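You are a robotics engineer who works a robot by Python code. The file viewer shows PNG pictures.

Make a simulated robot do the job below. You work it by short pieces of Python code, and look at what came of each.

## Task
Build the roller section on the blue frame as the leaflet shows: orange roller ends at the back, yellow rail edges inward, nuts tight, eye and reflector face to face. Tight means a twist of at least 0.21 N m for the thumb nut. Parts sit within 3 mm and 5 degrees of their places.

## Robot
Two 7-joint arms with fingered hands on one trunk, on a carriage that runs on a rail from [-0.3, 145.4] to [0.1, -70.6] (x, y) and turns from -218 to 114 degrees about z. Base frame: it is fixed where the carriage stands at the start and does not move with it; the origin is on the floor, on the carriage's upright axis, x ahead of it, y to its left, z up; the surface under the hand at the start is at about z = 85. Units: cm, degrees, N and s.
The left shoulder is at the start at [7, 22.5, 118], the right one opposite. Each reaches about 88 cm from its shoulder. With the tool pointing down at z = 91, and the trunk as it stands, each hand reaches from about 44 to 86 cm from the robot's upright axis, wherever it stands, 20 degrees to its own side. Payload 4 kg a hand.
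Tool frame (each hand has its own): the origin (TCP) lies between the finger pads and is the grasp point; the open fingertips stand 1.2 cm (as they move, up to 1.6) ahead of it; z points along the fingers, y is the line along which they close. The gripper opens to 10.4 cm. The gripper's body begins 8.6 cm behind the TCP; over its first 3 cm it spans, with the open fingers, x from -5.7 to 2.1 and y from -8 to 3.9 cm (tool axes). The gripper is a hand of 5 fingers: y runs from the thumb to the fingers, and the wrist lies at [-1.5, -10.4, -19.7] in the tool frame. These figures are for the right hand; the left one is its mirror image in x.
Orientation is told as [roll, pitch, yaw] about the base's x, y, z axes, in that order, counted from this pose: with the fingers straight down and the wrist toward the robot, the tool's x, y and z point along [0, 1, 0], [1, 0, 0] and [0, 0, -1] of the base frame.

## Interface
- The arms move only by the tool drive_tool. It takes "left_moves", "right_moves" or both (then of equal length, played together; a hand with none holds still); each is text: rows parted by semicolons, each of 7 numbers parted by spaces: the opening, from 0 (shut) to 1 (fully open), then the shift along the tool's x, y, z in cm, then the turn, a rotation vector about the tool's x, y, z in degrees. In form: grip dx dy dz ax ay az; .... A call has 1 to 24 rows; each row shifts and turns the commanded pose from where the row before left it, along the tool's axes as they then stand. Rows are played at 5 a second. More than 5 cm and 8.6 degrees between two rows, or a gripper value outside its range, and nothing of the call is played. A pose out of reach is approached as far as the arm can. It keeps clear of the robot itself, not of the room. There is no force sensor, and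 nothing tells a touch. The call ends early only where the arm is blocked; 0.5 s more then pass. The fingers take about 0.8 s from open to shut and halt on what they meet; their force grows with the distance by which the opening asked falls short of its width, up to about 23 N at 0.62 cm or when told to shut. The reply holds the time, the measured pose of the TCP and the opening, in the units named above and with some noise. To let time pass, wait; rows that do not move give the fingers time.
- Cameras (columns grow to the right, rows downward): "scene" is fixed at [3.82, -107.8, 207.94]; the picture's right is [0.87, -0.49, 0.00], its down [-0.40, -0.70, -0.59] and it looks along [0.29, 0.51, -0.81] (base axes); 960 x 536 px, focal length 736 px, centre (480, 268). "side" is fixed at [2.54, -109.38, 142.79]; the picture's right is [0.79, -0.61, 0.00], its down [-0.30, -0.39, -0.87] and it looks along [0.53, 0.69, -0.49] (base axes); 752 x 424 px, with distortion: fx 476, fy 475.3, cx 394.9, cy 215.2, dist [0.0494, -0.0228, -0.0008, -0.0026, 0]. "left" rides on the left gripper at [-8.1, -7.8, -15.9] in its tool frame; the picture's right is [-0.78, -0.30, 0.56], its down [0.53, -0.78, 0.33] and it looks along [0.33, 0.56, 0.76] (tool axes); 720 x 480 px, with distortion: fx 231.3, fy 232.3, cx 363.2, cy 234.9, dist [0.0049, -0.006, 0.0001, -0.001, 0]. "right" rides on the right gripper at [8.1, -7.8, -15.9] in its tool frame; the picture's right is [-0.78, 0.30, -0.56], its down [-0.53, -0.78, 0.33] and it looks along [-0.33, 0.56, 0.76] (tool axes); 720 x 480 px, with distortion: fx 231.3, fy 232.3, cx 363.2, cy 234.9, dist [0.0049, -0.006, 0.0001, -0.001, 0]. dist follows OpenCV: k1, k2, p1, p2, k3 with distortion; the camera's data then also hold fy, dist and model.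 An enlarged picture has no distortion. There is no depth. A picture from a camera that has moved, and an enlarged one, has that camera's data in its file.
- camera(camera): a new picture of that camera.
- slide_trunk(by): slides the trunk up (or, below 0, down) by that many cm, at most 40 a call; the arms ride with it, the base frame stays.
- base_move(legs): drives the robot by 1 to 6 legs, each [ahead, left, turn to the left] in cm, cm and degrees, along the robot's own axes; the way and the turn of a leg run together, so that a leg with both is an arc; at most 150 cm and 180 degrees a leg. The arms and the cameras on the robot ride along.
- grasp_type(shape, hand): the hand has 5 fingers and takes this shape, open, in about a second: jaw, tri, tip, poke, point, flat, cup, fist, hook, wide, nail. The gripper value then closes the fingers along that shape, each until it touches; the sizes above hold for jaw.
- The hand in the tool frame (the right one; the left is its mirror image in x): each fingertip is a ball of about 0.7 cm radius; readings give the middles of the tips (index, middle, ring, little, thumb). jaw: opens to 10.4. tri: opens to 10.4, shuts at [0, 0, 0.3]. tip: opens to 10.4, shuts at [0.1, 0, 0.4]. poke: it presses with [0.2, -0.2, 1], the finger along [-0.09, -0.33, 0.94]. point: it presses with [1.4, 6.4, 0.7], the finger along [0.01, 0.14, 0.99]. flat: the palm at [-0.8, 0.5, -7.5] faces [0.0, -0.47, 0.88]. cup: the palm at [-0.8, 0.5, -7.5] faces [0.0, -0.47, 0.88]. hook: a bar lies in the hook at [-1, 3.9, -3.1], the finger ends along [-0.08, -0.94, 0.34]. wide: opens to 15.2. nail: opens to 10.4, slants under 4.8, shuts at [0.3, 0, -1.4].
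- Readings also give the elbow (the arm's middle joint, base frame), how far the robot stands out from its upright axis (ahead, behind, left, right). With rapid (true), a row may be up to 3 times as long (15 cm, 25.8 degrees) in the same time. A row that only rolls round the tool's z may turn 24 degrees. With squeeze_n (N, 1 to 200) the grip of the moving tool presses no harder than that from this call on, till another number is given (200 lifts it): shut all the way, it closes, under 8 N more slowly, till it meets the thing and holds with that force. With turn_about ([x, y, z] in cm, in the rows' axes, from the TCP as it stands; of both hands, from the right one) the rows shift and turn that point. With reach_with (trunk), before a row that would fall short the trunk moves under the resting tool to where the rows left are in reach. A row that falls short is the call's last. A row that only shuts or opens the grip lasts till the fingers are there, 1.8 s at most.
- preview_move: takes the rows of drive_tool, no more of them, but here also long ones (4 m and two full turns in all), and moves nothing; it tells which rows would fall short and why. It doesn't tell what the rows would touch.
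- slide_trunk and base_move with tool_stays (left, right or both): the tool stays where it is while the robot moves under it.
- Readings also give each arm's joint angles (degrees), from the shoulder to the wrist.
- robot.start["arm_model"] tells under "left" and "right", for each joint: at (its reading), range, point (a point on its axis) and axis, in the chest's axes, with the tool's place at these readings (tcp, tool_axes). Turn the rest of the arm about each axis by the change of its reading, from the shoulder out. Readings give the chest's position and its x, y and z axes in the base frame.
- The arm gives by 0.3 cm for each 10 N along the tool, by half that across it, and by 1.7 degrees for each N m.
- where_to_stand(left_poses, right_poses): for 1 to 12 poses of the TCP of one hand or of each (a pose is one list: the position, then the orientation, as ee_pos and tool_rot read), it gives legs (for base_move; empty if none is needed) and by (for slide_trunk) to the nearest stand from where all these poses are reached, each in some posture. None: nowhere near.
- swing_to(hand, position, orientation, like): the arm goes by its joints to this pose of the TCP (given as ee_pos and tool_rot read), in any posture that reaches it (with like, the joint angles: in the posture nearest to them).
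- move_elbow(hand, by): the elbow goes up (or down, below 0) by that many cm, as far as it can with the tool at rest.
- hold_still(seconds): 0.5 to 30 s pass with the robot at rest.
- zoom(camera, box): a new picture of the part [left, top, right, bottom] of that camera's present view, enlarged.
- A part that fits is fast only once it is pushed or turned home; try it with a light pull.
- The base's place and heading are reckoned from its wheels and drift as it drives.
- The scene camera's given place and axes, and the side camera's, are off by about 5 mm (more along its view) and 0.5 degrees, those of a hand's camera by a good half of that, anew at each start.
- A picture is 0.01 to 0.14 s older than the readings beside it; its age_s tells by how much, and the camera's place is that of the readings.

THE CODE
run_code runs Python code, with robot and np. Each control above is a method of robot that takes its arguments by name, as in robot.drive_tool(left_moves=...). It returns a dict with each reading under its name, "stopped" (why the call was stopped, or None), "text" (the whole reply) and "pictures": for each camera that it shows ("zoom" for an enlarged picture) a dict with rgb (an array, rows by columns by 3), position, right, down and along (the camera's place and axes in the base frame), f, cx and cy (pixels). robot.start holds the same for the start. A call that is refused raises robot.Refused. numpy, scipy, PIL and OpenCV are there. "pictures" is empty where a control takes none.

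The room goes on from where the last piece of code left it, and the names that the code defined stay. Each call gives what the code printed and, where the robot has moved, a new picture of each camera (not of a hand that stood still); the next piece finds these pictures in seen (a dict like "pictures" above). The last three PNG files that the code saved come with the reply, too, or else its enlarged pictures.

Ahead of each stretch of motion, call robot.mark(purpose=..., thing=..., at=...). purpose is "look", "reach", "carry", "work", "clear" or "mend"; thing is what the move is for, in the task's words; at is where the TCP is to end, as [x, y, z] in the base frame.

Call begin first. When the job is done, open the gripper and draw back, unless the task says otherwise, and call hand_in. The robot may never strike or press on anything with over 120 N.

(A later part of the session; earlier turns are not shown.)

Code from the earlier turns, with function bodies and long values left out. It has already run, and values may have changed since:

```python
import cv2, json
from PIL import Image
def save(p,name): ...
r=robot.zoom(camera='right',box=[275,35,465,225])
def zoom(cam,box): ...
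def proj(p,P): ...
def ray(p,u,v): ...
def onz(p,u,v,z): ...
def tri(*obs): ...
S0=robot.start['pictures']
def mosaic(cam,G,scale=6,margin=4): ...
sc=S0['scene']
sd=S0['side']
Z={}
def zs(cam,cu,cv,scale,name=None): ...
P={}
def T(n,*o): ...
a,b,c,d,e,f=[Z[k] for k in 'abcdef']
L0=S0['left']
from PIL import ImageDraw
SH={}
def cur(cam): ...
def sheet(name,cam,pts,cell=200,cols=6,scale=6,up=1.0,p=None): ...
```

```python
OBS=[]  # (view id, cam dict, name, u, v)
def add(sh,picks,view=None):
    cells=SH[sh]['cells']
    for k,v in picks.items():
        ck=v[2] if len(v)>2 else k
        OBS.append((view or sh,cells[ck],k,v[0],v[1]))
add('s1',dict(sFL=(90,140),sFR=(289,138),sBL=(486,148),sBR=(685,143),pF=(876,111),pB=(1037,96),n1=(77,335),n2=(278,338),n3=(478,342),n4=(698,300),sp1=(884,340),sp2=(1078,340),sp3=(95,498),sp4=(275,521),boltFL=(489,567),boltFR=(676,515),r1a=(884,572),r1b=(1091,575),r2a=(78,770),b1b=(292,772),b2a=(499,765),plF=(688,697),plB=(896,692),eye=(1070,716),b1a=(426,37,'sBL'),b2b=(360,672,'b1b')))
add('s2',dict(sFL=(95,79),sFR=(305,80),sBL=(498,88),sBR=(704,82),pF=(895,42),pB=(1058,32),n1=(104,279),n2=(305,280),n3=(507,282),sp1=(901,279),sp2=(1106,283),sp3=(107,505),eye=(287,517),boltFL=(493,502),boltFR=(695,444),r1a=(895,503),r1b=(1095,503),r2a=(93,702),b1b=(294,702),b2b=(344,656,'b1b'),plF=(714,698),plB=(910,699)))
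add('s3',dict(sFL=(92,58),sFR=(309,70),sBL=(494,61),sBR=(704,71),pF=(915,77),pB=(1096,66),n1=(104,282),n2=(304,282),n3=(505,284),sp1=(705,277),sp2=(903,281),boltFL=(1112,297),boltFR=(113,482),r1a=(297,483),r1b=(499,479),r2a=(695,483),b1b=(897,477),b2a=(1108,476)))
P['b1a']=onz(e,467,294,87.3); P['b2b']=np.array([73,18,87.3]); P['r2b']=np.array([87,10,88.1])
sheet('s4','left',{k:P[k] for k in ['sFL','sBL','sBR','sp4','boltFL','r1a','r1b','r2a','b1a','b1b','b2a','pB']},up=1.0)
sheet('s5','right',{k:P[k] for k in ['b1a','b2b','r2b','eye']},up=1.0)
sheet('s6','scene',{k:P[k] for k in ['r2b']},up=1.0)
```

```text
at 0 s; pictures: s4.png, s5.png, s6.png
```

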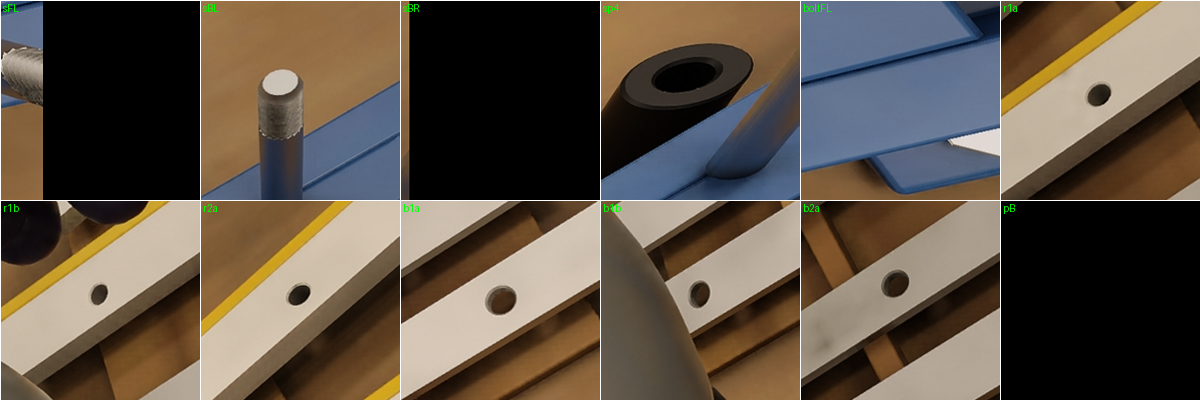

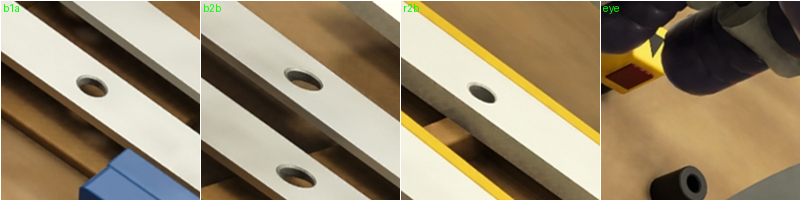

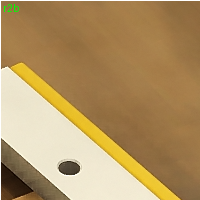

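```python
add('s4',dict(sBL=(281,82),sp4=(687,73),r1a=(1098,95),r1b=(99,294),r2a=(299,294),b1a=(500,300),b1b=(698,294),b2a=(895,283)))
add('s5',dict(b1a=(92,86),b2b=(303,79),r2b=(482,93),sp3=(693,183,'eye')))
add('s6',dict(r2b=(69,167)))
from scipy.optimize import least_squares
from scipy.spatial.transform import Rotation as Rot
CAMS=['scene','side','left','right']
CAL={k:np.zeros(6) for k in CAMS}
def corr(p,c6):
    R=np.stack([p['right'],p['down'],p['along']],1).astype(float)
    u,s,vt=np.linalg.svd(R); R=u@vt
    q=dict(p); q['position']=np.asarray(p['position'],float)+R@c6[:3]
    R2=R@Rot.from_rotvec(np.radians(c6[3:])).as_matrix()
    q['right'],q['down'],q['along']=R2.T
    return q
def C(p,cam=None): return corr(p,CAL[cam or p['cam']])
LEVEL=[['sFL','sFR','sBL','sBR'],['pF','pB'],['n1','n2','n3','n4'],['sp1','sp2','sp3','sp4'],['boltFL','boltFR'],['r1a','r1b','r2a','r2b'],['b1a','b1b','b2a','b2b'],['plF','plB']]
VIEWC={}
def bundle(verbose=True):
    names=sorted({o[2] for o in OBS}); views=sorted({o[0] for o in OBS if o[1]['cam'] in('left','right')})
    x0=np.concatenate([CAL[k] for k in CAMS]+[P[n] for n in names]+[np.zeros(6) for v in views])
    ni={n:i for i,n in enumerate(names)}; vi={v:i for i,v in enumerate(views)}
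    Rs=[];ps=[]
    for v,p,n,u,w in OBS:
        R=np.stack([p['right'],p['down'],p['along']],1).astype(float); U,s,vt=np.linalg.svd(R); Rs.append(U@vt); ps.append(p['position'])
    Rs=np.array(Rs);ps=np.array(ps,float); ci=np.array([CAMS.index(o[1]['cam']) for o in OBS]); pi=np.array([ni[o[2]] for o in OBS])
    vv=np.array([vi.get(o[0],len(views)) for o in OBS]); fs=np.array([o[1]['f'] for o in OBS]); uv=np.array([[o[3]-o[1]['cx'],o[4]-o[1]['cy']] for o in OBS])
    def res(x,raw=False):
        cs=x[:24].reshape(4,6); X=x[24:24+3*len(names)].reshape(-1,3); V=np.vstack([x[24+3*len(names):].reshape(-1,6),np.zeros(6)])
        c=cs[ci]+V[vv]
        dl=np.einsum('nij,ni->nj',Rs,X[pi]-ps)-c[:,:3]
        dl=Rot.from_rotvec(-np.radians(c[:,3:])).apply(dl)
        r=(dl[:,:2]/dl[:,2:]*fs[:,None]-uv)
        if raw: return r
        out=[r.ravel()/1.2]
        out+= [cs[0]/[.5,.5,1,.5,.5,.5],cs[1]/[.5,.5,1,.5,.5,.5],cs[2]/[.3,.3,.5,.3,.3,.3],cs[3]/[.3,.3,.5,.3,.3,.3]]
        out+= [(V[:-1]/[.05,.05,.05,.08,.08,.08]).ravel()]
        for g in LEVEL:
            zz=np.array([X[ni[n],2] for n in g if n in ni]); 
            if len(zz)>1: out.append((zz-zz.mean())/.02)
        return np.concatenate(out)
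    s=least_squares(res,x0,loss='soft_l1',f_scale=2)
    x=s.x
    for i,k in enumerate(CAMS): CAL[k]=x[6*i:6*i+6].copy()
    cov=np.linalg.pinv(s.jac.T@s.jac); sdv=np.sqrt(np.diag(cov))
    for n,i in ni.items(): P[n]=x[24+3*i:27+3*i].copy()
    for v,i in vi.items(): VIEWC[v]=x[24+3*len(names)+6*i:][:6].copy()
    r=res(x,True); print('rms px',np.sqrt((r**2).mean()),'worst',[(OBS[i][0],OBS[i][2],r[i].round(1)) for i in np.argsort(-np.linalg.norm(r,axis=1))[:4]])
    for k in CAMS: print(k,CAL[k])
    if verbose:
        for n,i in ni.items(): print(n,P[n],sdv[24+3*i:27+3*i].round(2))
bundle()
for a_,b_ in [('sFL','sFR'),('sBL','sBR'),('sFL','sBL'),('sFR','sBR'),('r1a','r1b'),('r2a','r2b'),('b1a','b1b'),('b2a','b2b'),('pF','pB'),('plF','plB')]:
    v=P[b_]-P[a_]; print(a_,b_,np.linalg.norm(v).round(2),np.degrees(np.arctan2(v[1],v[0])).round(2))
```

```text
rms px 0.428669069133088 worst [('s2', 'boltFR', array([-0.2,  1.6])), ('s2', 'boltFL', array([-0.2, -1.4])), ('s1', 'boltFR', array([ 0.1, -1.2])), ('s2', 'pB', array([1. , 0.6]))]
scene [ 0.271  0.029 -0.835  0.725  0.082 -0.174]
side [-0.398 -0.211  0.665  0.101  0.233  0.099]
left [ 0.062  0.009  0.232 -0.066 -0.21   0.026]
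right [ 0.034  0.038 -0.023 -0.089  0.081 -0.113]
b1a [69.287 -6.584 87.621] [0.36 0.3  0.41]
b1b [69.266 14.937 87.62 ] [0.38 0.41 0.41]
b2a [73.466 -3.493 87.627] [0.38 0.32 0.41]
b2b [73.431 18.034 87.625] [0.41 0.43 0.41]
boltFL [ 37.315 -15.807  87.046] [0.25 0.26 0.4 ]
boltFR [ 37.355 -53.649  87.057] [0.24 0.25 0.4 ]
eye [ 68.399 -63.654  90.318] [0.34 0.31 0.4 ]
n1 [ 45.642 -62.915  86.854] [0.26 0.29 0.4 ]
n2 [ 50.811 -61.579  86.856] [0.27 0.29 0.4 ]
n3 [ 61.284 -60.912  86.854] [0.31 0.29 0.4 ]
n4 [ 51.087 -75.793  86.855] [0.28 0.35 0.4 ]
pB [ 62.564 -51.385  93.869] [0.31 0.26 0.37]
pF [ 39.858 -51.415  93.863] [0.24 0.24 0.37]
plB [ 62.48  -79.534  94.397] [0.32 0.37 0.37]
plF [ 40.013 -79.489  94.396] [0.26 0.36 0.37]
r1a [79.618 -6.583 88.344] [0.41 0.31 0.41]
r1b [79.585 14.89  88.347] [0.43 0.41 0.41]
r2a [ 88.309 -11.387  88.345] [0.45 0.31 0.41]
r2b [86.07   9.997 88.344] [0.46 0.39 0.41]
sBL [ 62.487 -20.337  98.847] [0.31 0.25 0.35]
sBR [ 62.539 -41.853  98.848] [0.3  0.24 0.35]
sFL [ 39.796 -20.364  98.853] [0.25 0.24 0.35]
sFR [ 39.834 -41.874  98.847] [0.24 0.22 0.35]
sp1 [ 47.639 -39.557  87.857] [0.26 0.23 0.4 ]
sp2 [ 55.635 -59.365  87.857] [0.28 0.28 0.4 ]
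sp3 [ 65.152 -69.851  87.851] [0.33 0.33 0.4 ]
sp4 [ 67.248 -47.521  87.857] [0.33 0.27 0.4 ]
sFL sFR 21.51 -89.9
sBL sBR 21.52 -89.86
sFL sBL 22.69 0.07
sFR sBR 22.71 0.05
r1a r1b 21.47 90.09
r2a r2b 21.5 95.98
b1a b1b 21.52 90.05
b2a b2b 21.53 90.09
pF pB 22.71 0.08
plF plB 22.47 -0.12
at 0 s; pictures: none, as the robot has not moved
```

```python
_zoom0=zoom
def zoom(cam,box):
    z=dict(robot.zoom(camera=cam,box=list(map(float,box)))['pictures']['zoom']); z['cam']=cam; return z
def cur(cam):
    z=dict(robot.camera(camera=cam)['pictures'][cam]); z['cam']=cam; return z
def mosaic(cam,G,scale=6):
    p=C(cur(cam)); H,W=p['rgb'].shape[:2]
    uv=proj(p,G); vis=(uv[...,0]>0)&(uv[...,0]<W)&(uv[...,1]>0)&(uv[...,1]<H)&(((G-p['position'])@p['along'])>1)
    out=np.zeros(G.shape[:2]+(3,),np.uint8); best=np.full(G.shape[:2],-1e9)
    if not vis.any(): return out
    u0,v0=uv[vis].min(0); u1,v1=uv[vis].max(0); tw,th=W/scale,H/scale
    nu=max(1,int(np.ceil((u1-u0)/(tw*.85)))); nv=max(1,int(np.ceil((v1-v0)/(th*.85))))
    for i in range(nu):
        for j in range(nv):
            cu=np.clip(u0+(i+.5)*(u1-u0)/nu,tw/2,W-tw/2); cv=np.clip(v0+(j+.5)*(v1-v0)/nv,th/2,H-th/2)
            if not ((abs(uv[...,0]-cu)<tw/2)&(abs(uv[...,1]-cv)<th/2)).any(): continue
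            z=C(zoom(cam,[cu-tw/2,cv-th/2,cu+tw/2,cv+th/2]))
            q=proj(z,G).astype(np.float32); h,w=z['rgb'].shape[:2]
            s_=np.minimum(np.minimum(q[...,0],w-1-q[...,0]),np.minimum(q[...,1],h-1-q[...,1]))
            im=cv2.remap(z['rgb'],q[...,0]-.5,q[...,1]-.5,cv2.INTER_CUBIC)
            m=(s_>best)&(s_>0); out[m]=im[m]; best[m]=s_[m]
    return out
def plane(cam,axis,val,hr,vr,ppc=30,scale=6,gain=1.0,tick=1,lines=False):
    """ortho view. axis 'z': horizontal = y (hr from left to right), vertical = x (vr from top to bottom). axis 'x': h=y, v=z. axis 'y': h=x, v=z"""
    W=int(abs(hr[1]-hr[0])*ppc); H=int(abs(vr[1]-vr[0])*ppc)
    h=hr[0]+(np.arange(W)+.5)/W*(hr[1]-hr[0]); v=vr[0]+(np.arange(H)+.5)/H*(vr[1]-vr[0])
    hh,vv=np.meshgrid(h,v); k=np.full_like(hh,val)
    G=np.stack({'z':[vv,hh,k],'x':[k,hh,vv],'y':[hh,k,vv]}[axis],-1)
    im=mosaic(cam,G,scale); im=(255*(im/255.)**(1/gain)).astype(np.uint8)
    I=Image.fromarray(im); dr=ImageDraw.Draw(I)
    for t in np.arange(np.ceil(min(hr)),max(hr)+1e-6,tick):
        u=(t-hr[0])/(hr[1]-hr[0])*W; dr.line([u,0,u,H if lines else 6],fill=(0,255,0)); 
        if ppc*tick>=28 or t%2==0: dr.text((u+2,6),'%g'%t,fill=(0,255,0))
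    for t in np.arange(np.ceil(min(vr)),max(vr)+1e-6,tick):
        u=(t-vr[0])/(vr[1]-vr[0])*H; dr.line([0,u,W if lines else 6,u],fill=(0,255,0)); dr.text((8,u-5),'%g'%t,fill=(0,255,0))
    return np.array(I)
def stack(name,ims,ax=0):
    if ax==0:
        w=max(i.shape[1] for i in ims); ims=[np.pad(i,((0,3),(0,w-i.shape[1]),(0,0))) for i in ims]
    else:
        w=max(i.shape[0] for i in ims); ims=[np.pad(i,((0,w-i.shape[0]),(0,3),(0,0))) for i in ims]
    Image.fromarray(np.concatenate(ims,ax)).save(name+'.png')
stack('t1',[plane(cm,'z',92.85,(-10,-60),(65,60),gain=1.4) for cm in('scene','right','left')]+[plane(cm,'z',92.85,(-10,-60),(42.5,37.5),gain=1.4) for cm in('scene','right','side')])
```

```text
at 0 s; pictures: t1.png
```

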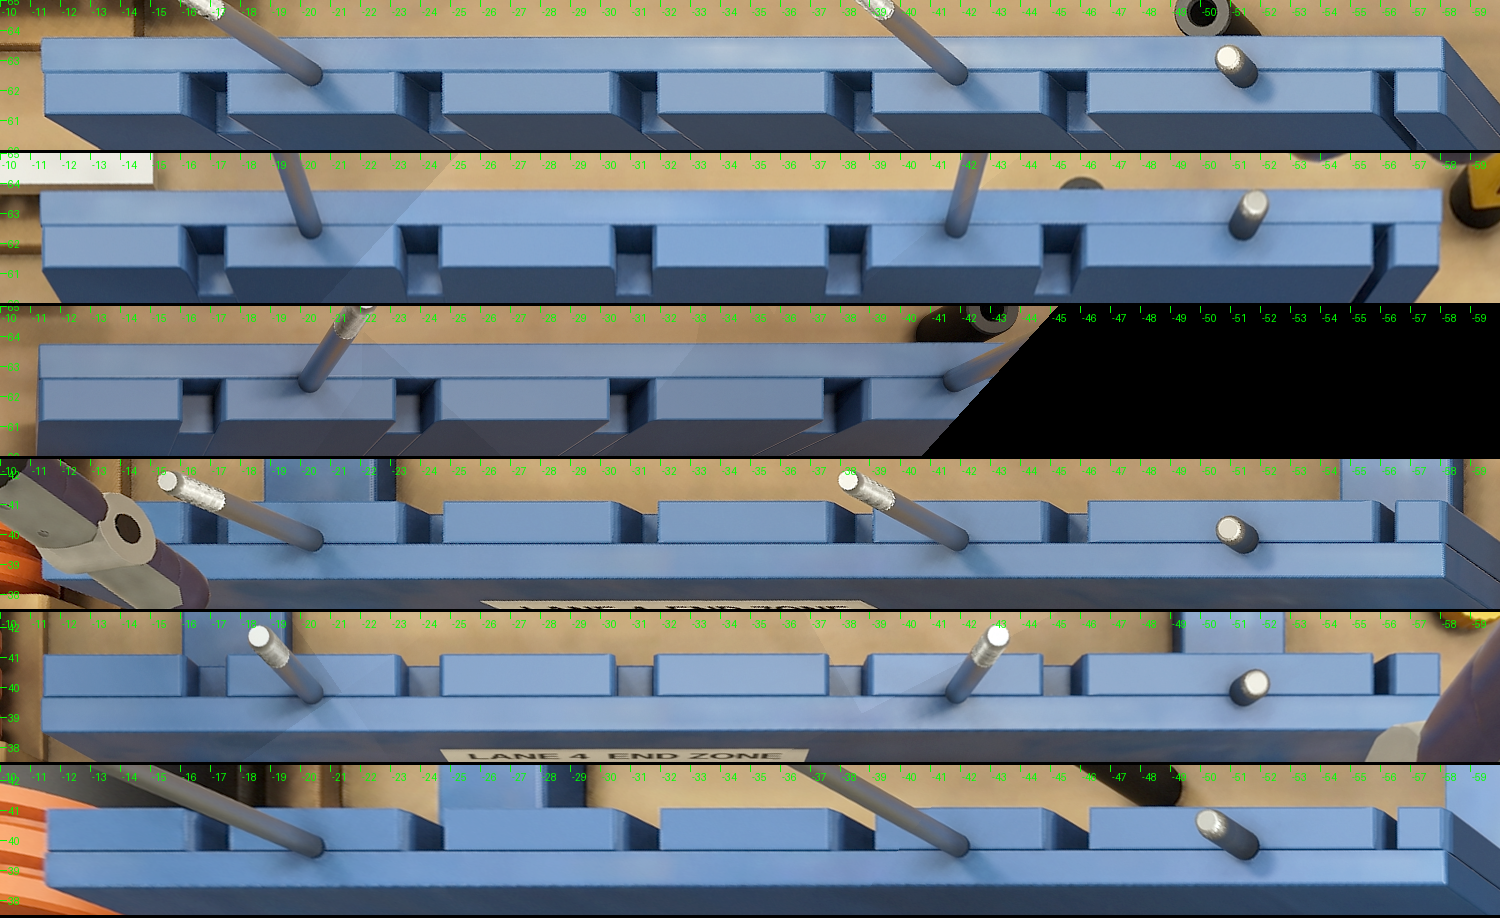

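```python
stack('t1',[plane(cm,'x',61.2,(-10,-60),(94,84.5),gain=1.6) for cm in('right','side')]+[plane('side','x',38.55,(-10,-60),(100,84.5),gain=1.4)])
stack('t2',[plane(cm,'z',89.0,(28,-10),(66,36),ppc=20,gain=1.3) for cm in('left','right')],1)
zs('side',265,175,6,'g')
```

```text
at 0 s; pictures: t1.png, t2.png, g.png
```

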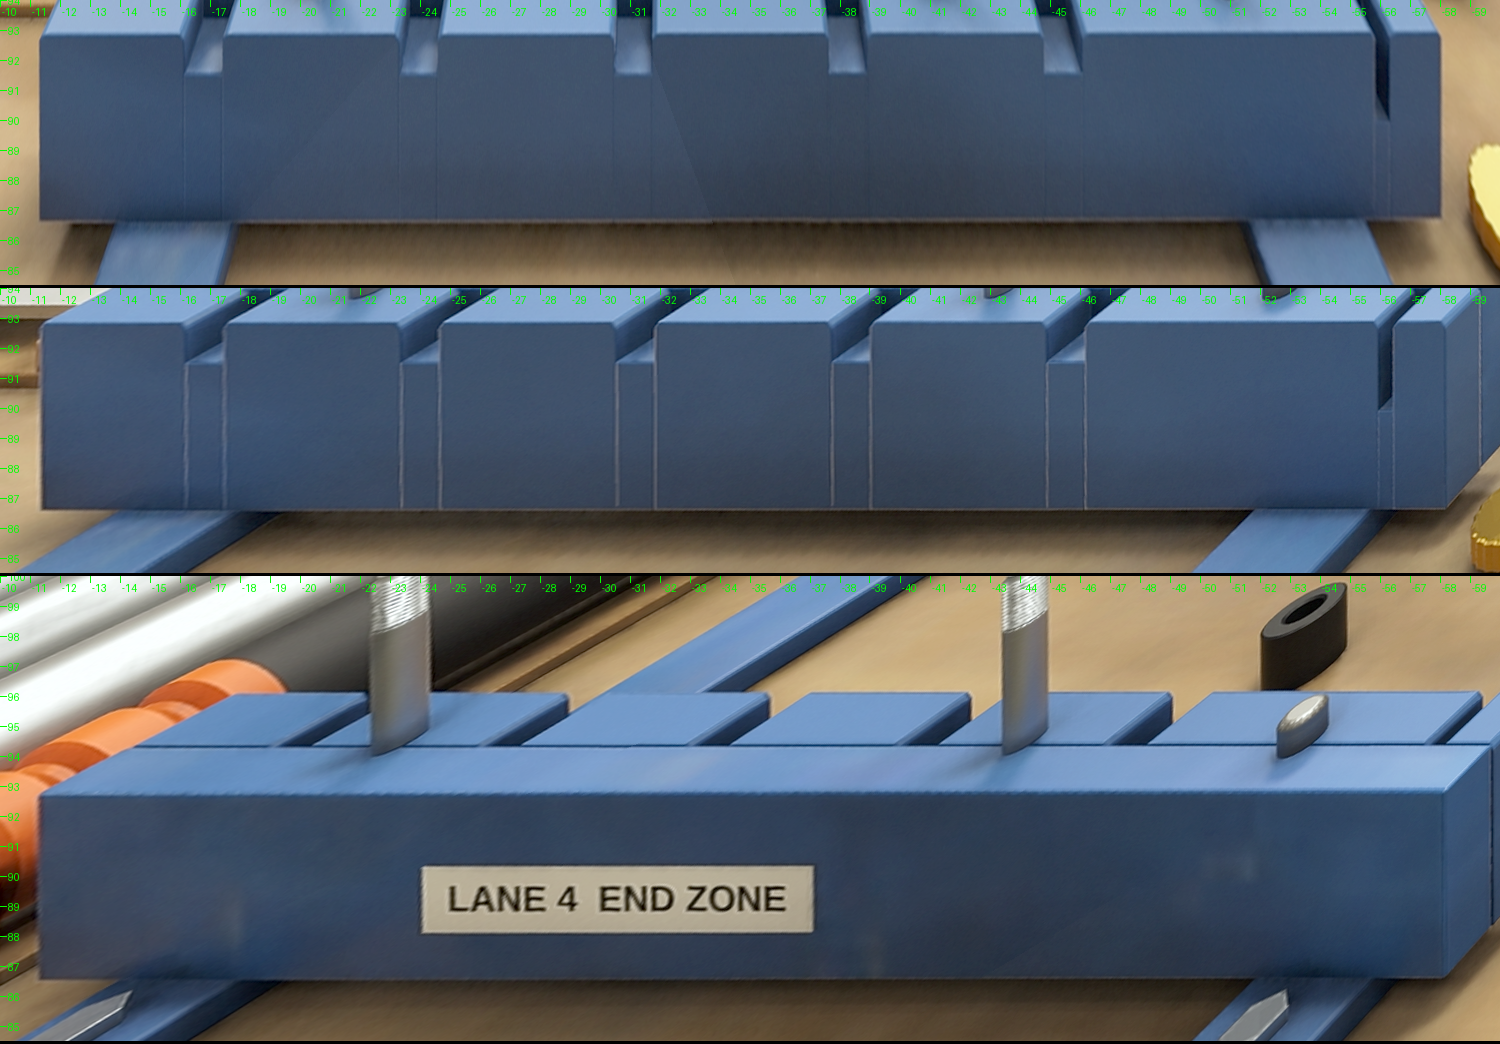

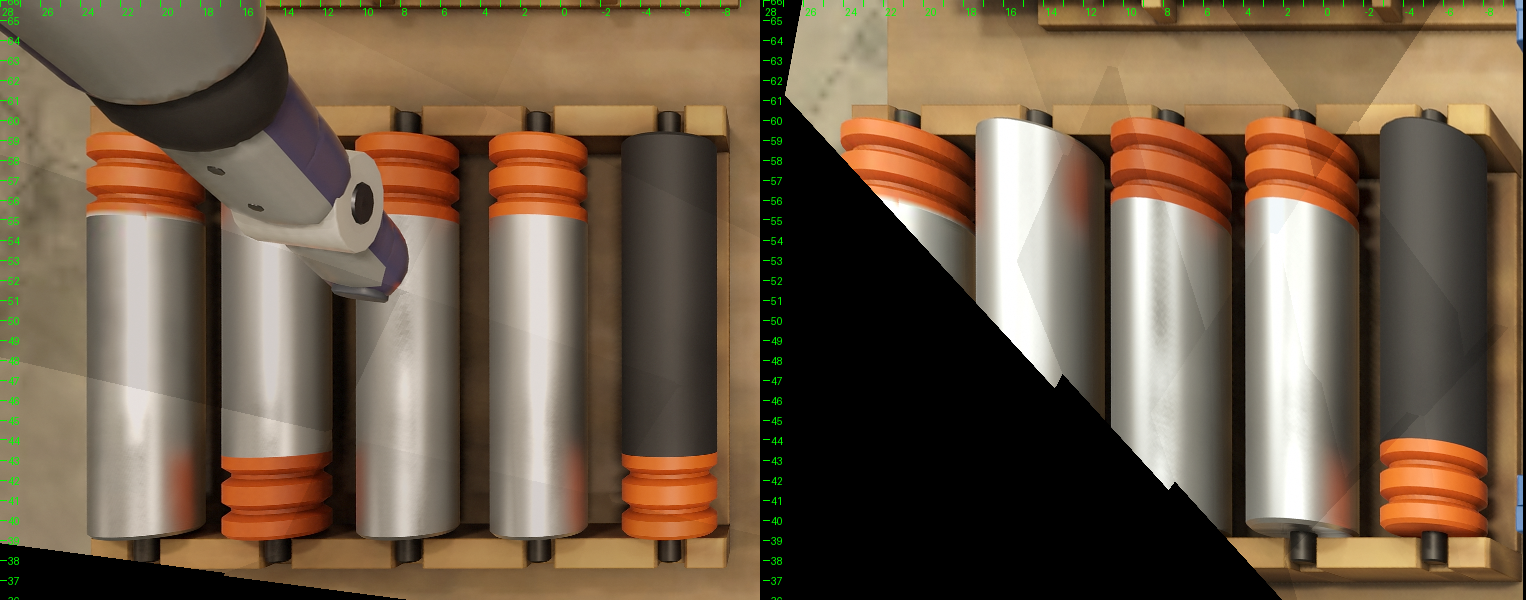

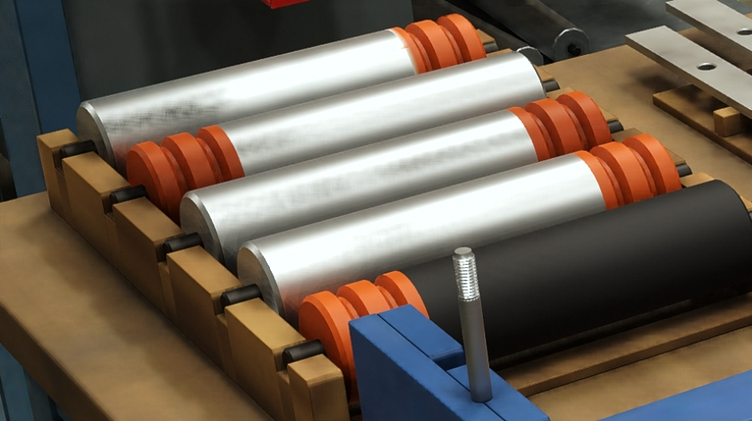

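```python
AM=robot.start['arm_model']
R_home=np.array([[0,1,0],[1,0,0],[0,0,-1.]]).T
def rpy2R(r): return Rot.from_euler('xyz',r,degrees=True).as_matrix()@R_home
def R2rpy(R): return Rot.from_matrix(R@R_home.T).as_euler('xyz',degrees=True)
def Rz(a): return Rot.from_euler('z',a,degrees=True).as_matrix()
def rodr(a,t):
    K=np.array([[0,-a[2],a[1]],[a[2],0,-a[0]],[-a[1],a[0],0]]); return np.eye(3)+np.sin(t)*K+(1-np.cos(t))*K@K
MD={h:dict(at=np.array(m['at']),rng=np.array(m['range']),pt=np.array(m['point']),ax=np.array(m['axis'])/np.linalg.norm(m['axis'],axis=1)[:,None],tcp=np.array(m['tcp']),R=np.array(m['tool_axes']).T) for h,m in AM.items()}
def fk(h,q,full=False):
    m=MD[h]; R=np.eye(3); t=np.zeros(3); pts=[];axs=[]
    for i in range(7):
        pts.append(R@m['pt'][i]+t); axs.append(R@m['ax'][i])
        Ri=rodr(m['ax'][i],np.radians(q[i]-m['at'][i])); t=t+R@(m['pt'][i]-Ri@m['pt'][i]); R=R@Ri
    p=R@m['tcp']+t; Rt=R@m['R']
    return (p,Rt,np.array(pts),np.array(axs)) if full else (p,Rt)
def ik(h,p,R,q0,it=60,mar=3,cent=0.02):
    m=MD[h]; q=np.array(q0,float); lo=m['rng'][:,0]+mar; hi=m['rng'][:,1]-mar; mid=(lo+hi)/2; half=(hi-lo)/2
    for k in range(it):
        pp,RR,pts,axs=fk(h,q,True)
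        e=np.concatenate([p-pp,20*Rot.from_matrix(R@RR.T).as_rotvec()])
        if np.linalg.norm(e)<.03 and k>3: break
        J=np.concatenate([np.cross(axs,pp-pts).T,20*axs.T])
        w=np.ones(7)
        for rep in range(3):
            Jw=J*w; Ji=Jw.T@np.linalg.inv(Jw@Jw.T+.5*np.eye(6))
            g=-cent*((q-mid)/half)**5*w
            dq=np.degrees(w*(Ji@e+(np.eye(7)-Ji@Jw)@g*(k<it-10)))
            s=np.abs(dq).max(); dq*=min(1,15/max(s,1e-9))
            bad=((q+dq<lo)|(q+dq>hi))&(w>0)&((q<=lo+1e-6)|(q>=hi-1e-6))
            if not bad.any(): break
            w[bad]=0
        q=np.clip(q+dq,lo,hi)
    pp,RR=fk(h,q); return q,np.linalg.norm(np.concatenate([p-pp,20*Rot.from_matrix(R@RR.T).as_rotvec()]))
def tochest(p,R,base=(0,0,0),cz=118.08):
    Rb=Rz(base[2]); return Rb.T@(np.array(p,float)-[base[0],base[1],cz]),Rb.T@R
def yawrange(h,p,base=(0,0,0),cz=118.08,y0=0,tilt=np.eye(3)):
    q=MD[h]['at']; q,e=ik(h,*tochest(p,Rz(y0)@tilt@R_home,base,cz),q,it=200)
    if e>.2: return None
    out=[]
    for s in(-1,1):
        qq=q; y=y0
        while abs(y)<360:
            q2,e=ik(h,*tochest(p,Rz(y+s*5)@tilt@R_home,base,cz),qq)
            if e>.2: break
            qq=q2;y+=s*5
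        out.append(y)
    return out
for cz in (118,130,140):
  print('cz',cz)
  for h,p in [('left',[49.3,-5.4,89]),('left',[49.3,14.3,89]),('left',[51.2,-17,92]),('left',[51.2,-31,92]),('left',[51.2,-45,92]),('left',[79.6,4,88]),('left',[87,0,88]),('right',[49.3,-5.4,89]),('right',[49.3,14.3,89]),('right',[51.2,-17,92]),('right',[51.2,-31,92]),('right',[51.2,-45,92]),('right',[39.8,-20,99]),('right',[62.5,-42,99]),('right',[51,-79,93])]:
    print(h,p,yawrange(h,p,cz=cz,y0=-45 if h=='left' else 0))
```

```text
cz 118
left [49.3, -5.4, 89] [-235, 95]
left [49.3, 14.3, 89] [-235, 90]
left [51.2, -17, 92] [-150, 40]
left [51.2, -31, 92] [-80, -45]
left [51.2, -45, 92] None
left [79.6, 4, 88] None
left [87, 0, 88] None
right [49.3, -5.4, 89] None
right [49.3, 14.3, 89] None
right [51.2, -17, 92] [-100, 225]
right [51.2, -31, 92] [-120, 205]
right [51.2, -45, 92] [-150, 180]
right [39.8, -20, 99] None
right [62.5, -42, 99] [-150, 105]
right [51, -79, 93] None
cz 130
left [49.3, -5.4, 89] [-225, 100]
left [49.3, 14.3, 89] [-230, 100]
left [51.2, -17, 92] [-140, 35]
left [51.2, -31, 92] None
left [51.2, -45, 92] None
left [79.6, 4, 88] None
left [87, 0, 88] None
right [49.3, -5.4, 89] [-75, 230]
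right [49.3, 14.3, 89] None
right [51.2, -17, 92] [-90, 225]
right [51.2, -31, 92] [-120, 205]
right [51.2, -45, 92] [-150, 170]
right [39.8, -20, 99] None
right [62.5, -42, 99] [-150, 95]
right [51, -79, 93] None
cz 140
left [49.3, -5.4, 89] [-155, 90]
left [49.3, 14.3, 89] [-215, 120]
left [51.2, -17, 92] [-120, 25]
left [51.2, -31, 92] None
left [51.2, -45, 92] None
left [79.6, 4, 88] None
left [87, 0, 88] None
right [49.3, -5.4, 89] [-105, 215]
right [49.3, 14.3, 89] [-40, 130]
right [51.2, -17, 92] [-120, 210]
right [51.2, -31, 92] [-205, 190]
right [51.2, -45, 92] [-200, 135]
right [39.8, -20, 99] [-95, 260]
right [62.5, -42, 99] [-135, 80]
right [51, -79, 93] None
at 0 s; pictures: none, as the robot has not moved
```

```python
stack('t1',[plane('left','z',87.62,(28,-16),(77,65),ppc=25,gain=1.2),plane('scene','z',87.62,(28,-16),(77,65),ppc=25,gain=.7),plane('scene','z',88.345,(24,-20),(92,76),ppc=25,gain=.7)])
stack('t2',[plane('side','x',68.15,(24,-16),(89,84),ppc=35,gain=.8),plane('right','x',68.15,(24,-16),(89,84),ppc=35,gain=.8),plane('left','x',68.15,(24,-16),(89,84),ppc=35,gain=1.2),plane('left','x',78.15,(24,-16),(90,85),ppc=35,gain=1.2),plane('right','x',78.15,(24,-16),(90,85),ppc=35,gain=.8)])
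```

```text
at 0 s; pictures: t1.png, t2.png
```

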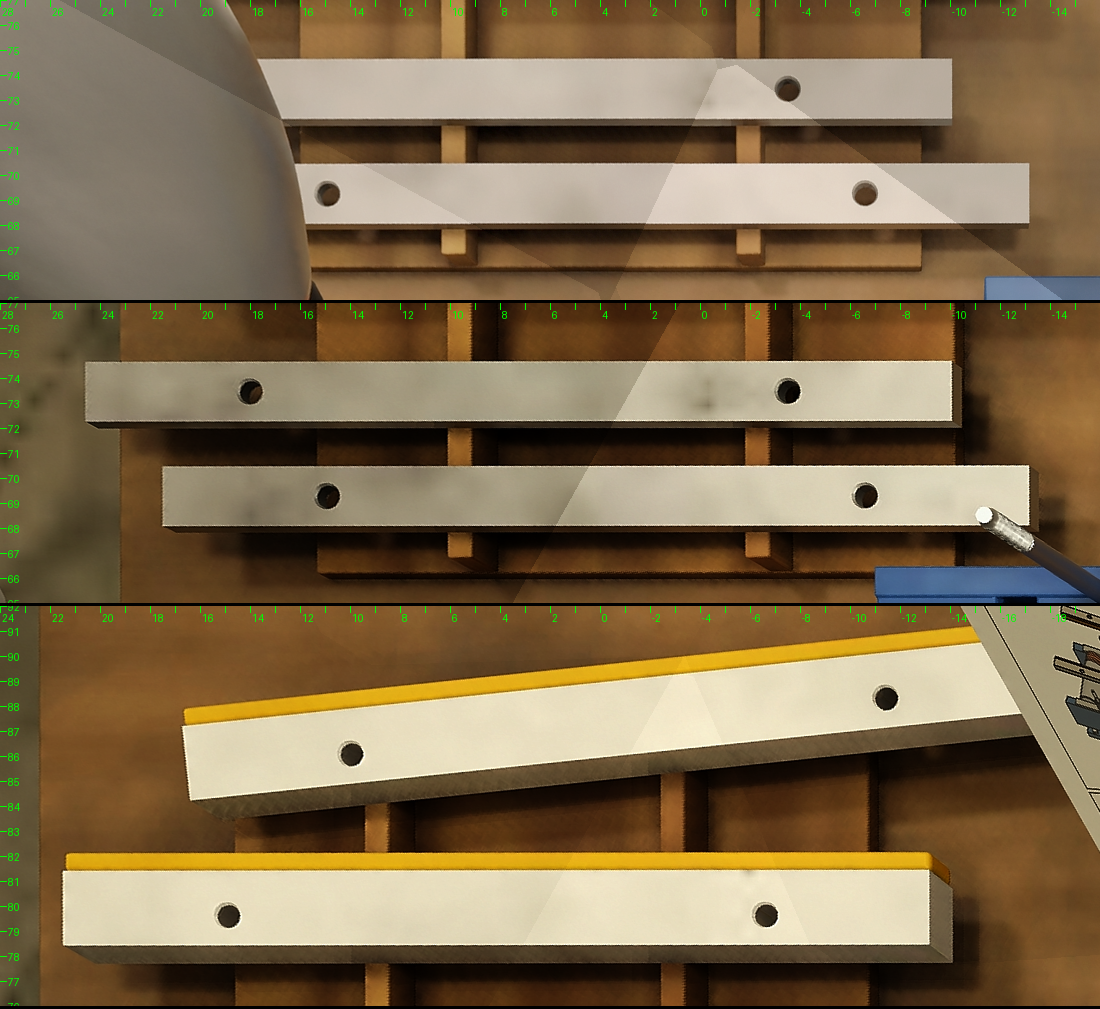

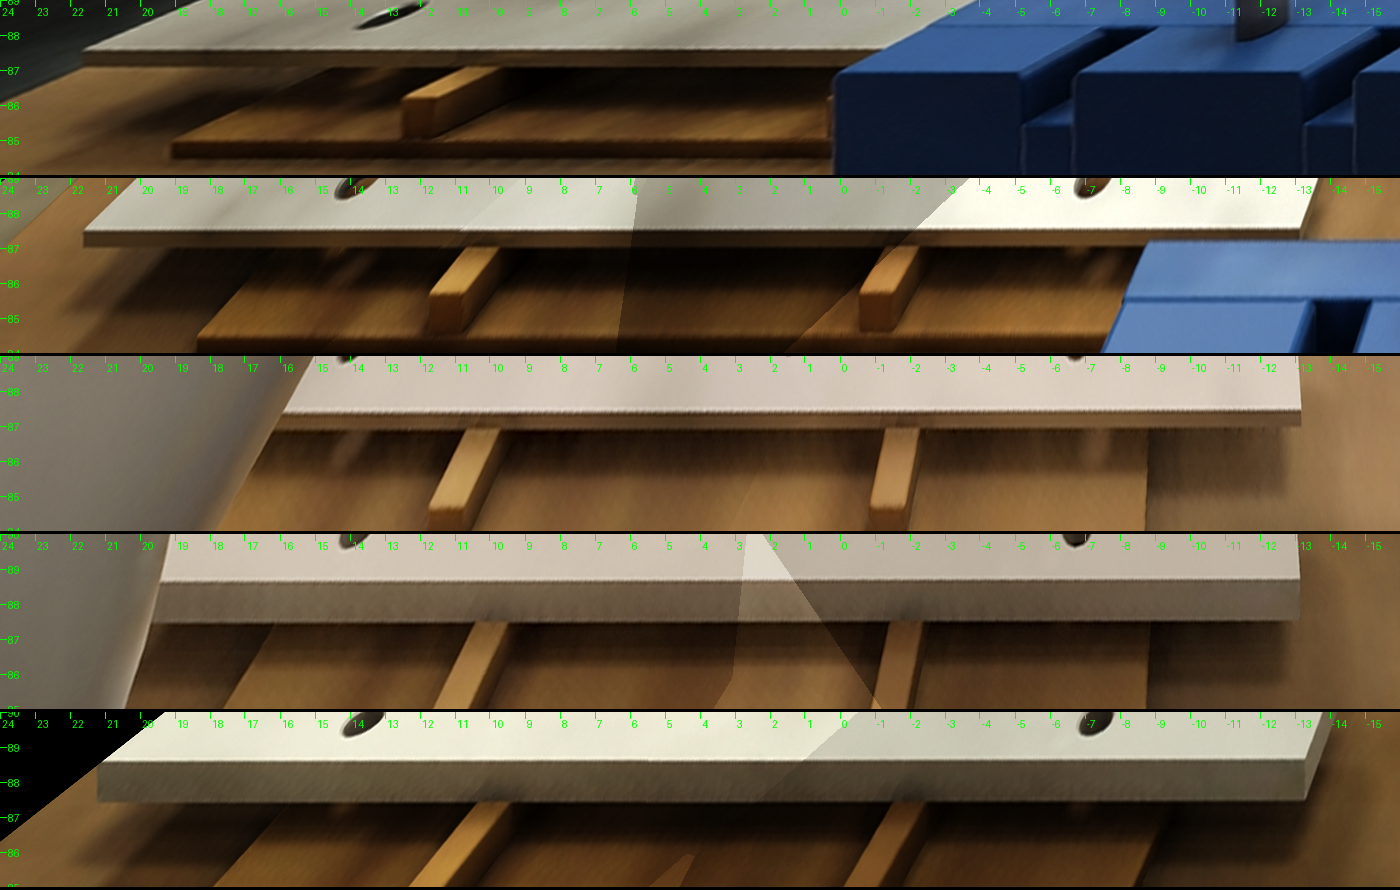

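```python
def vplane(cam,X,hr,vr,ppc=50,gain=1.3,az=None):
    """vertical plane through X facing the camera (or with azimuth az of its horizontal axis)"""
    p=C(cur(cam)); d=np.array(X[:2])-p['position'][:2]; d/=np.linalg.norm(d); r=np.array([d[1],-d[0]])
    if az is not None: r=np.array([np.cos(np.radians(az)),np.sin(np.radians(az))])
    W=int(abs(hr[1]-hr[0])*ppc); H=int(abs(vr[1]-vr[0])*ppc)
    h=hr[0]+(np.arange(W)+.5)/W*(hr[1]-hr[0]); v=vr[0]+(np.arange(H)+.5)/H*(vr[1]-vr[0]); hh,vv=np.meshgrid(h,v)
    G=np.stack([X[0]+r[0]*hh,X[1]+r[1]*hh,vv],-1); im=mosaic(cam,G); im=(255*(im/255.)**(1/gain)).astype(np.uint8)
    I=Image.fromarray(im); dr=ImageDraw.Draw(I)
    for t in np.arange(np.ceil(min(hr)),max(hr)+1e-6):
        u=(t-hr[0])/(hr[1]-hr[0])*W; dr.line([u,0,u,6],fill=(0,255,0)); dr.text((u+2,6),'%g'%t,fill=(0,255,0))
    for t in np.arange(np.ceil(min(vr)),max(vr)+1e-6):
        u=(t-vr[0])/(vr[1]-vr[0])*H; dr.line([0,u,6,u],fill=(0,255,0)); dr.text((8,u-5),'%g'%t,fill=(0,255,0))
    return np.array(I)
stack('t1',[vplane('side',P['n1'],(-2.5,2.5),(92,84)),vplane('side',P['sp2'],(-2,2),(92,84),gain=2),vplane('side',[68.9,-64.2],(-2.5,2.5),(92,84),gain=1.6),vplane('side',[57.4,-68.9],(-2.5,2.5),(92,84),gain=2),vplane('side',P['sFR'],(-1.5,1.5),(100,92))],1)
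stack('t2',[plane('scene','z',90.32,(-61,-67),(72,66),ppc=50),plane('side','z',90.32,(-61,-67),(72,66),ppc=50),plane('scene','z',90.5,(-66,-72),(60.5,54.5),ppc=50,gain=2),plane('side','z',90.5,(-66,-72),(60.5,54.5),ppc=50,gain=2)],1)
stack('t3',[plane('side','y',-79.7,(38,65),(96,84),ppc=30),plane('scene','z',94.4,(-76,-83),(64,38),ppc=30).transpose(1,0,2)])
```

```text
at 0 s; pictures: t1.png, t2.png, t3.png
```

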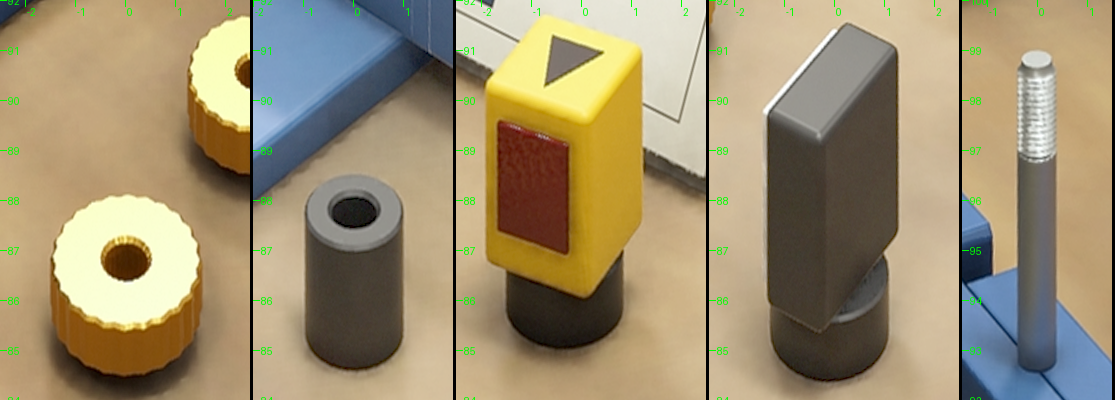

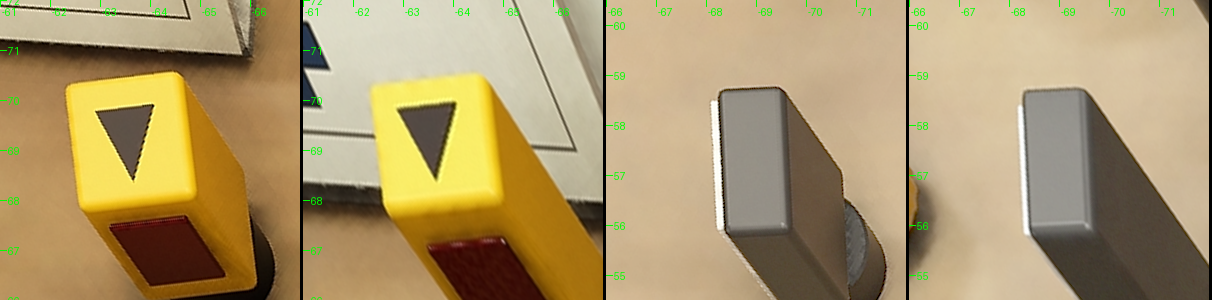

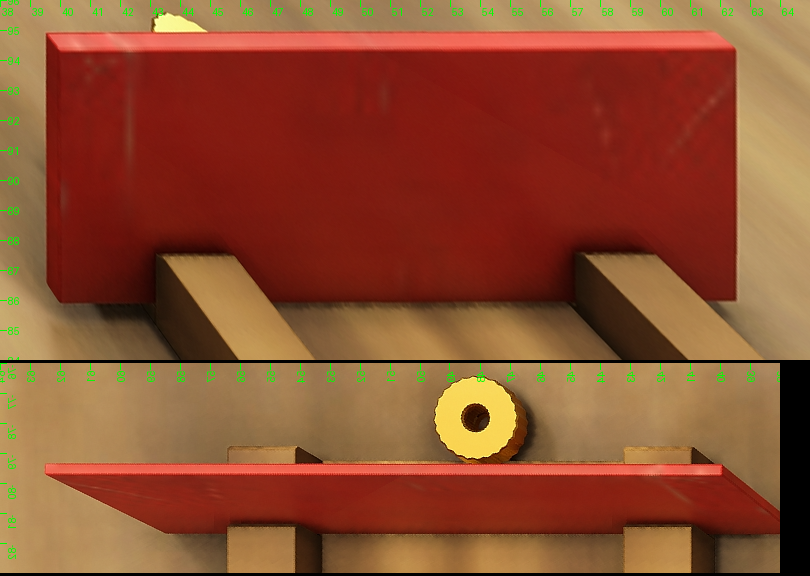

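```python
rng_=np.random.default_rng(0)
def pose(s): return np.array(s[:3],float),rpy2R(s[3:6])
def follow(h,states,q,base,cz,step=6):
    worst=0; out=[]
    for s0,s1 in zip(states[:-1],states[1:]):
        s0=np.array(s0,float);s1=np.array(s1,float)
        n=int(max(np.linalg.norm(s1[:3]-s0[:3])/4,np.abs(s1[3:6]-s0[3:6]).max()/step))+1; w=0
        for k in range(1,n+1):
            q,e=ik(h,*tochest(*pose(s0+(s1-s0)*k/n),base,cz),q,it=25,cent=.08); w=max(w,e)
        out.append((round(w,1),q.round()))
    return out
def W(x,y,z,yaw,roll=0,pitch=0): return [x,y,z,roll,pitch,yaw]
for by,cz in[(-18,118),(-24,118),(-28,118),(-24,124)]:
    st=[W(55.9,by-2.5,114+cz-118,0),W(49.3,-5.4,100,90),W(49.3,-5.4,89,90),W(49.3,-5.4,104,90),W(51,-31,104,-90),W(51,-31,92,-90),W(49.3,1,89,-90),W(51,-45.5,104,-90),W(51,-45.5,92,-90),W(49.3,14.3,104,90),W(49.3,14.3,89,90),W(51,-24,104,-90),W(49.3,20.8,89,-90),W(69.3,4.2,87.5,0),W(62.5,-31,102,0),W(62.5,-31,93,0),W(73.5,7.3,87.5,0),W(39.8,-31,102,0),W(39.8,-31,93,0),W(79.6,4,88,0)]
    o=follow('left',st,MD['left']['at'],(0,by,0),cz); print(by,cz,[float(x[0]) for x in o])
    if (by,cz)==(-24,118):
        for s_,x in zip(st[1:],o): print('   ',s_,x[1])
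    st=[W(34.7,by-40.5,123.85+cz-118,0),W(47.6,-39.6,87,0),W(45,-68,110,0),W(39.8,-20.3,101,45),W(39.8,-20.3,95,45),W(55.6,-59.4,87,0),W(62.5,-20.3,101,0),W(67.2,-47.5,87,90),W(62.5,-41.8,95,90),W(65.2,-69.8,87,0),W(39.8,-41.8,95,0)]
    o=follow('right',st,MD['right']['at'],(0,by,0),cz); print('  R',[float(x[0]) for x in o])
```

```text
-18 118 [0.0, 0.0, 0.0, 0.0, 0.0, 0.0, 0.0, 0.0, 0.0, 0.0, 0.0, 0.0, 0.0, 0.0, 0.0, 0.0, 0.0, 0.0, 0.0]
  R [0.0, 0.0, 0.0, 0.0, 0.0, 0.0, 0.0, 0.0, 0.0, 2.2]
-24 118 [0.0, 0.0, 0.0, 0.0, 0.0, 0.0, 0.0, 0.0, 0.0, 0.0, 0.0, 0.0, 0.0, 0.0, 0.0, 0.0, 0.0, 0.0, 0.0]
    [49.3, -5.4, 100, 0, 0, 90] [ 116.   26. -120.  105.   97. -103.  161.]
    [49.3, -5.4, 89, 0, 0, 90] [ 104.   23. -124.  103.   88.  -95.  166.]
    [49.3, -5.4, 104, 0, 0, 90] [ 121.   26. -119.  104.  101. -105.  158.]
    [51, -31, 104, 0, 0, -90] [ 90.  20. -81.  90. 104. -65. -22.]
    [51, -31, 92, 0, 0, -90] [ 78.  20. -84.  89.  94. -57. -26.]
    [49.3, 1, 89, 0, 0, -90] [ 64.  62. -72.  97. 110. -68. -64.]
    [51, -45.5, 104, 0, 0, -90] [ 87.  -4. -75.  68.  93. -68. -19.]
    [51, -45.5, 92, 0, 0, -90] [ 76.  -4. -81.  68.  87. -59. -23.]
    [49.3, 14.3, 104, 0, 0, 90] [ 117.   58. -114.  109.   77. -112.  134.]
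    [49.3, 14.3, 89, 0, 0, 90] [  98.   56. -117.  108.   65.  -99.  143.]
    [51, -24, 104, 0, 0, -90] [ 88.  30. -77.  95. 105. -68. -27.]
    [49.3, 20.8, 89, 0, 0, -90] [ 62.  70. -68.  73. 120. -84. -93.]
    [69.3, 4.2, 87.5, 0, 0, 0] [ 67.  45. -72.  79.  52. -58.  39.]
    [62.5, -31, 102, 0, 0, 0] [ 85.   6. -77.  80.  48. -89.  70.]
    [62.5, -31, 93, 0, 0, 0] [ 79.   6. -84.  80.  43. -81.  74.]
    [73.5, 7.3, 87.5, 0, 0, 0] [ 73.  41. -78.  64.  61. -51.  29.]
    [39.8, -31, 102, 0, 0, 0] [  95.    7.  -87.  121.   62. -105.  110.]
    [39.8, -31, 93, 0, 0, 0] [  93.    5. -102.  121.   53.  -95.  117.]
    [79.6, 4, 88, 0, 0, 0] [ 80.  26. -89.  40.  75. -46.  20.]
  R [0.2, 0.0, 0.0, 0.0, 0.0, 0.0, 0.0, 0.0, 0.0, 2.2]
-28 118 [0.0, 0.0, 0.0, 0.0, 0.0, 0.0, 0.0, 0.0, 0.0, 0.0, 0.0, 0.0, 0.0, 0.0, 0.0, 0.0, 0.0, 0.0, 0.0]
  R [0.5, 0.0, 0.0, 0.0, 0.0, 0.0, 0.0, 0.0, 0.0, 1.6]
-24 124 [0.0, 0.0, 0.0, 0.0, 0.0, 0.0, 0.0, 0.0, 0.0, 0.0, 0.0, 0.0, 0.0, 0.0, 0.0, 0.0, 0.0, 0.0, 0.0]
  R [0.5, 0.0, 0.0, 0.0, 0.0, 0.0, 0.0, 0.0, 0.0, 1.2]
at 0 s; pictures: none, as the robot has not moved
```

```python
LOG=[]
def rd(n=6):
    rs=[robot.camera(camera='side') for i in range(n)]; out={}
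    for h in('left','right'):
        out[h]=dict(p=np.mean([r[h+'_ee_pos'] for r in rs],0),R=Rot.from_matrix([rpy2R(r[h+'_tool_rot']) for r in rs]).mean().as_matrix(),
          gap=np.mean([r[h+'_finger_gap'] for r in rs]),tips=np.mean([r[h+'_fingertips'] for r in rs],0),q=np.mean([r[h+'_joint angles'] for r in rs],0),
          sd=np.std([r[h+'_ee_pos'] for r in rs],0))
    out['base']=np.mean([r['robot x, y, heading'] for r in rs],0); out['chest']=np.mean([r['chest position'] for r in rs],0); out['t']=rs[-1]['time']
    return out
m=rd(12); print(m['left']['p'],m['left']['sd'],R2rpy(m['left']['R']),m['right']['p'],m['right']['sd'],R2rpy(m['right']['R']),m['base'],m['t'])
ST={h:np.concatenate([m[h]['p'],R2rpy(m[h]['R']),[1.0]]) for h in('left','right')}   # commanded state x y z roll pitch yaw grip
def path(s0,wps,blend=1.6):
    """wps: list of (state7, v cm/row, w deg/row) ; returns states per row"""
    ts=[0];ss=[np.array(s0,float)]
    for s,v,w in wps:
        s=np.array(s,float); d=s-ss[-1]
        ang=np.degrees(np.linalg.norm(Rot.from_matrix(rpy2R(s[3:6])@rpy2R(ss[-1][3:6]).T).as_rotvec())); ang=max(ang,np.linalg.norm(d[3:6]))
        ts.append(ts[-1]+max(np.linalg.norm(d[:3])/v,ang/w,abs(d[6])/.3,.3)); ss.append(s)
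    ts=np.array(ts);ss=np.array(ss); n=int(np.ceil(ts[-1]+blend-1e-6)); ts=ts*(n-blend)/ts[-1]
    out=[]
    for k in range(1,n+1):
        tt=np.linspace(k-blend,k,21); out.append(np.mean([[np.interp(t,ts,ss[:,j]) for j in range(7)] for t in tt],0))
    out[-1]=ss[-1]; return out
def torows(s0,states):
    rows=[];p,R=pose(s0)
    for s in states:
        p2,R2=pose(s); d=R.T@(p2-p); r=np.degrees(Rot.from_matrix(R.T@R2).as_rotvec())
        rows.append('%.4f %.4f %.4f %.4f %.4f %.4f %.4f'%(np.clip(s[6],0,1),*d,*r)); p,R=p2,R2
    return rows
def report(hs,n=6):
    m=rd(n)
    for h in hs:
        p,R=pose(ST[h]); print(h,'at',m[h]['p'].round(2),R2rpy(m[h]['R']).round(2),'err',(m[h]['p']-p).round(2),np.degrees(Rot.from_matrix(m[h]['R']@R.T).as_rotvec()).round(2),'gap %.2f'%m[h]['gap'],'q',m[h]['q'].round(),'t',m['t'],'cz %.1f'%m['chest'][2])
    return m
def play(hand_states,check=True,rep=True,**kw):
    n=max(len(v) for v in hand_states.values())
    hs={h:list(v)+[v[-1]]*(n-len(v)) for h,v in hand_states.items()}
    k=int(np.ceil(n/24)); cuts=[round(i*n/k) for i in range(k+1)]
    for a_,b_ in zip(cuts[:-1],cuts[1:]):
        args={h+'_moves':'; '.join(torows(ST[h],v[a_:b_])) for h,v in hs.items()}
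        if check:
            pv=robot.preview_move(**args)['text']
            if 'short' in pv.lower() and 'no row' not in pv.lower() and not pvok(pv):
                print('PREVIEW:',pv[:900]); raise RuntimeError('preview')
        r=robot.drive_tool(**args,**kw); LOG.append(r['text'])
        for h,v in hs.items(): ST[h]=np.array(v[b_-1])
        if r['stopped']: print('STOPPED',r['stopped'],r['text'][:300]); report(hs); raise RuntimeError('stopped')
    return report(hs) if rep else r
def pvok(t): return False
def S(x,y,z,yaw,g,roll=0,pitch=0): return np.array([x,y,z,roll,pitch,yaw,g],float)
V,WV=4.6,8.2
def go(h,*wps,blend=1.6,**kw):
    wps=[w if isinstance(w,tuple) else (w,V,WV) for w in wps]; wps=[w if len(w)==3 else (w[0],w[1],WV) for w in wps]
    return play({h:path(ST[h],wps,blend)},**kw)
pp=path(ST['right'],[(S(47.64,-39.56,101,80,.5),V,WV),(S(47.64,-39.56,92,90,.4),3,WV)])
print(len(pp)); pv=robot.preview_move(right_moves='; '.join(torows(ST['right'],pp))); print({k:v for k,v in pv.items() if k!='pictures'})
robot.mark(purpose='reach',thing='spacer inside the frame',at=[47.64,-39.56,87.4])
r=robot.grasp_type(shape='tri',hand='right'); print(r['text'])
```

```text
Traceback (most recent call last):
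  File "code16", line 11, in <module>
    m=rd(12); print(m['left']['p'],m['left']['sd'],R2rpy(m['left']['R']),m['right']['p'],m['right']['sd'],R2rpy(m['right']['R']),m['base'],m['t'])
  File "code16", line 6, in rd
    out[h]=dict(p=np.mean([r[h+'_ee_pos'] for r in rs],0),R=Rot.from_matrix([rpy2R(r[h+'_tool_rot']) for r in rs]).mean().as_matrix(),
                           ~^^^^^^^^^^^^^
KeyError: 'left_ee_pos'
at 0 s; pictures: none, as the robot has not moved
```

```python
r=robot.camera(camera='left'); print({k:v for k,v in r.items() if k!='pictures'})
ps=[robot.camera(camera='left')['pictures']['left'] for i in range(8)]
print(np.array([np.concatenate([p['position'],p['along'],p['right']]) for p in ps]).round(4).tolist())
pv=robot.preview_move(right_moves='1 0 0 5 0 0 0'); print({k:v for k,v in pv.items() if k!='pictures'})
pv=robot.preview_move(right_moves='1 0 0 5 0 0 0; 1 0 90 0 0 0 0'); print({k:v for k,v in pv.items() if k!='pictures'})
print([a for a in dir(robot) if not a.startswith('_')])
```

```text
{'stopped': None, 'text': 'taken', 'taken': ''}
[[47.86, -10.6, 130.2, 0.5553, 0.3328, -0.7622, -0.298, -0.776, -0.5559], [47.86, -10.6, 130.2, 0.5553, 0.3328, -0.7622, -0.298, -0.776, -0.5559], [47.86, -10.6, 130.2, 0.5553, 0.3328, -0.7622, -0.298, -0.776, -0.5559], [47.86, -10.6, 130.2, 0.5553, 0.3328, -0.7622, -0.298, -0.776, -0.5559], [47.86, -10.6, 130.2, 0.5553, 0.3328, -0.7622, -0.298, -0.776, -0.5559], [47.86, -10.6, 130.2, 0.5553, 0.3328, -0.7622, -0.298, -0.776, -0.5559], [47.86, -10.6, 130.2, 0.5553, 0.3328, -0.7622, -0.298, -0.776, -0.5559], [47.86, -10.6, 130.2, 0.5553, 0.3328, -0.7622, -0.298, -0.776, -0.5559]]
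{'stopped': None, 'text': 'every row is in reach\nright fingertips at the last pose, as now bent (base frame): [[40.5, -39.8, 118.6], [40.6, -41.5, 118.5], [40.6, -43.2, 118.9], [40.4, -44.7, 120.8], [28.8, -40.4, 118.7]]', 'every row is in reach': '', 'right fingertips at the last pose, as now bent (base frame)': [[40.5, -39.8, 118.6], [40.6, -41.5, 118.5], [40.6, -43.2, 118.9], [40.4, -44.7, 120.8], [28.8, -40.4, 118.7]]}
{'stopped': None, 'text': 'right hand would fall short: row 2 (row 2: the arm is stretched; short by 47.4 cm and 0.0 degrees; no clear posture reaches the last pose from here; with reach_with the robot looks for a place from which the rows are in reach)\nright fingertips at the last pose, as now bent (base frame): [[130.5, -39.8, 118.6], [130.6, -41.5, 118.5], [130.6, -43.2, 118.9], [130.4, -44.7, 120.8], [118.8, -40.4, 118.7]]', 'right hand would fall short': 'row 2 (row 2: the arm is stretched; short by 47.4 cm and 0.0 degrees; no clear posture reaches the last pose from here; with reach_with the robot looks for a place from which the rows are in reach)', 'right fingertips at the last pose, as now bent (base frame)': [[130.5, -39.8, 118.6], [130.6, -41.5, 118.5], [130.6, -43.2, 118.9], [130.4, -44.7, 120.8], [118.8, -40.4, 118.7]]}
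['Refused', 'start']
at 0 s; pictures: scene, side
```

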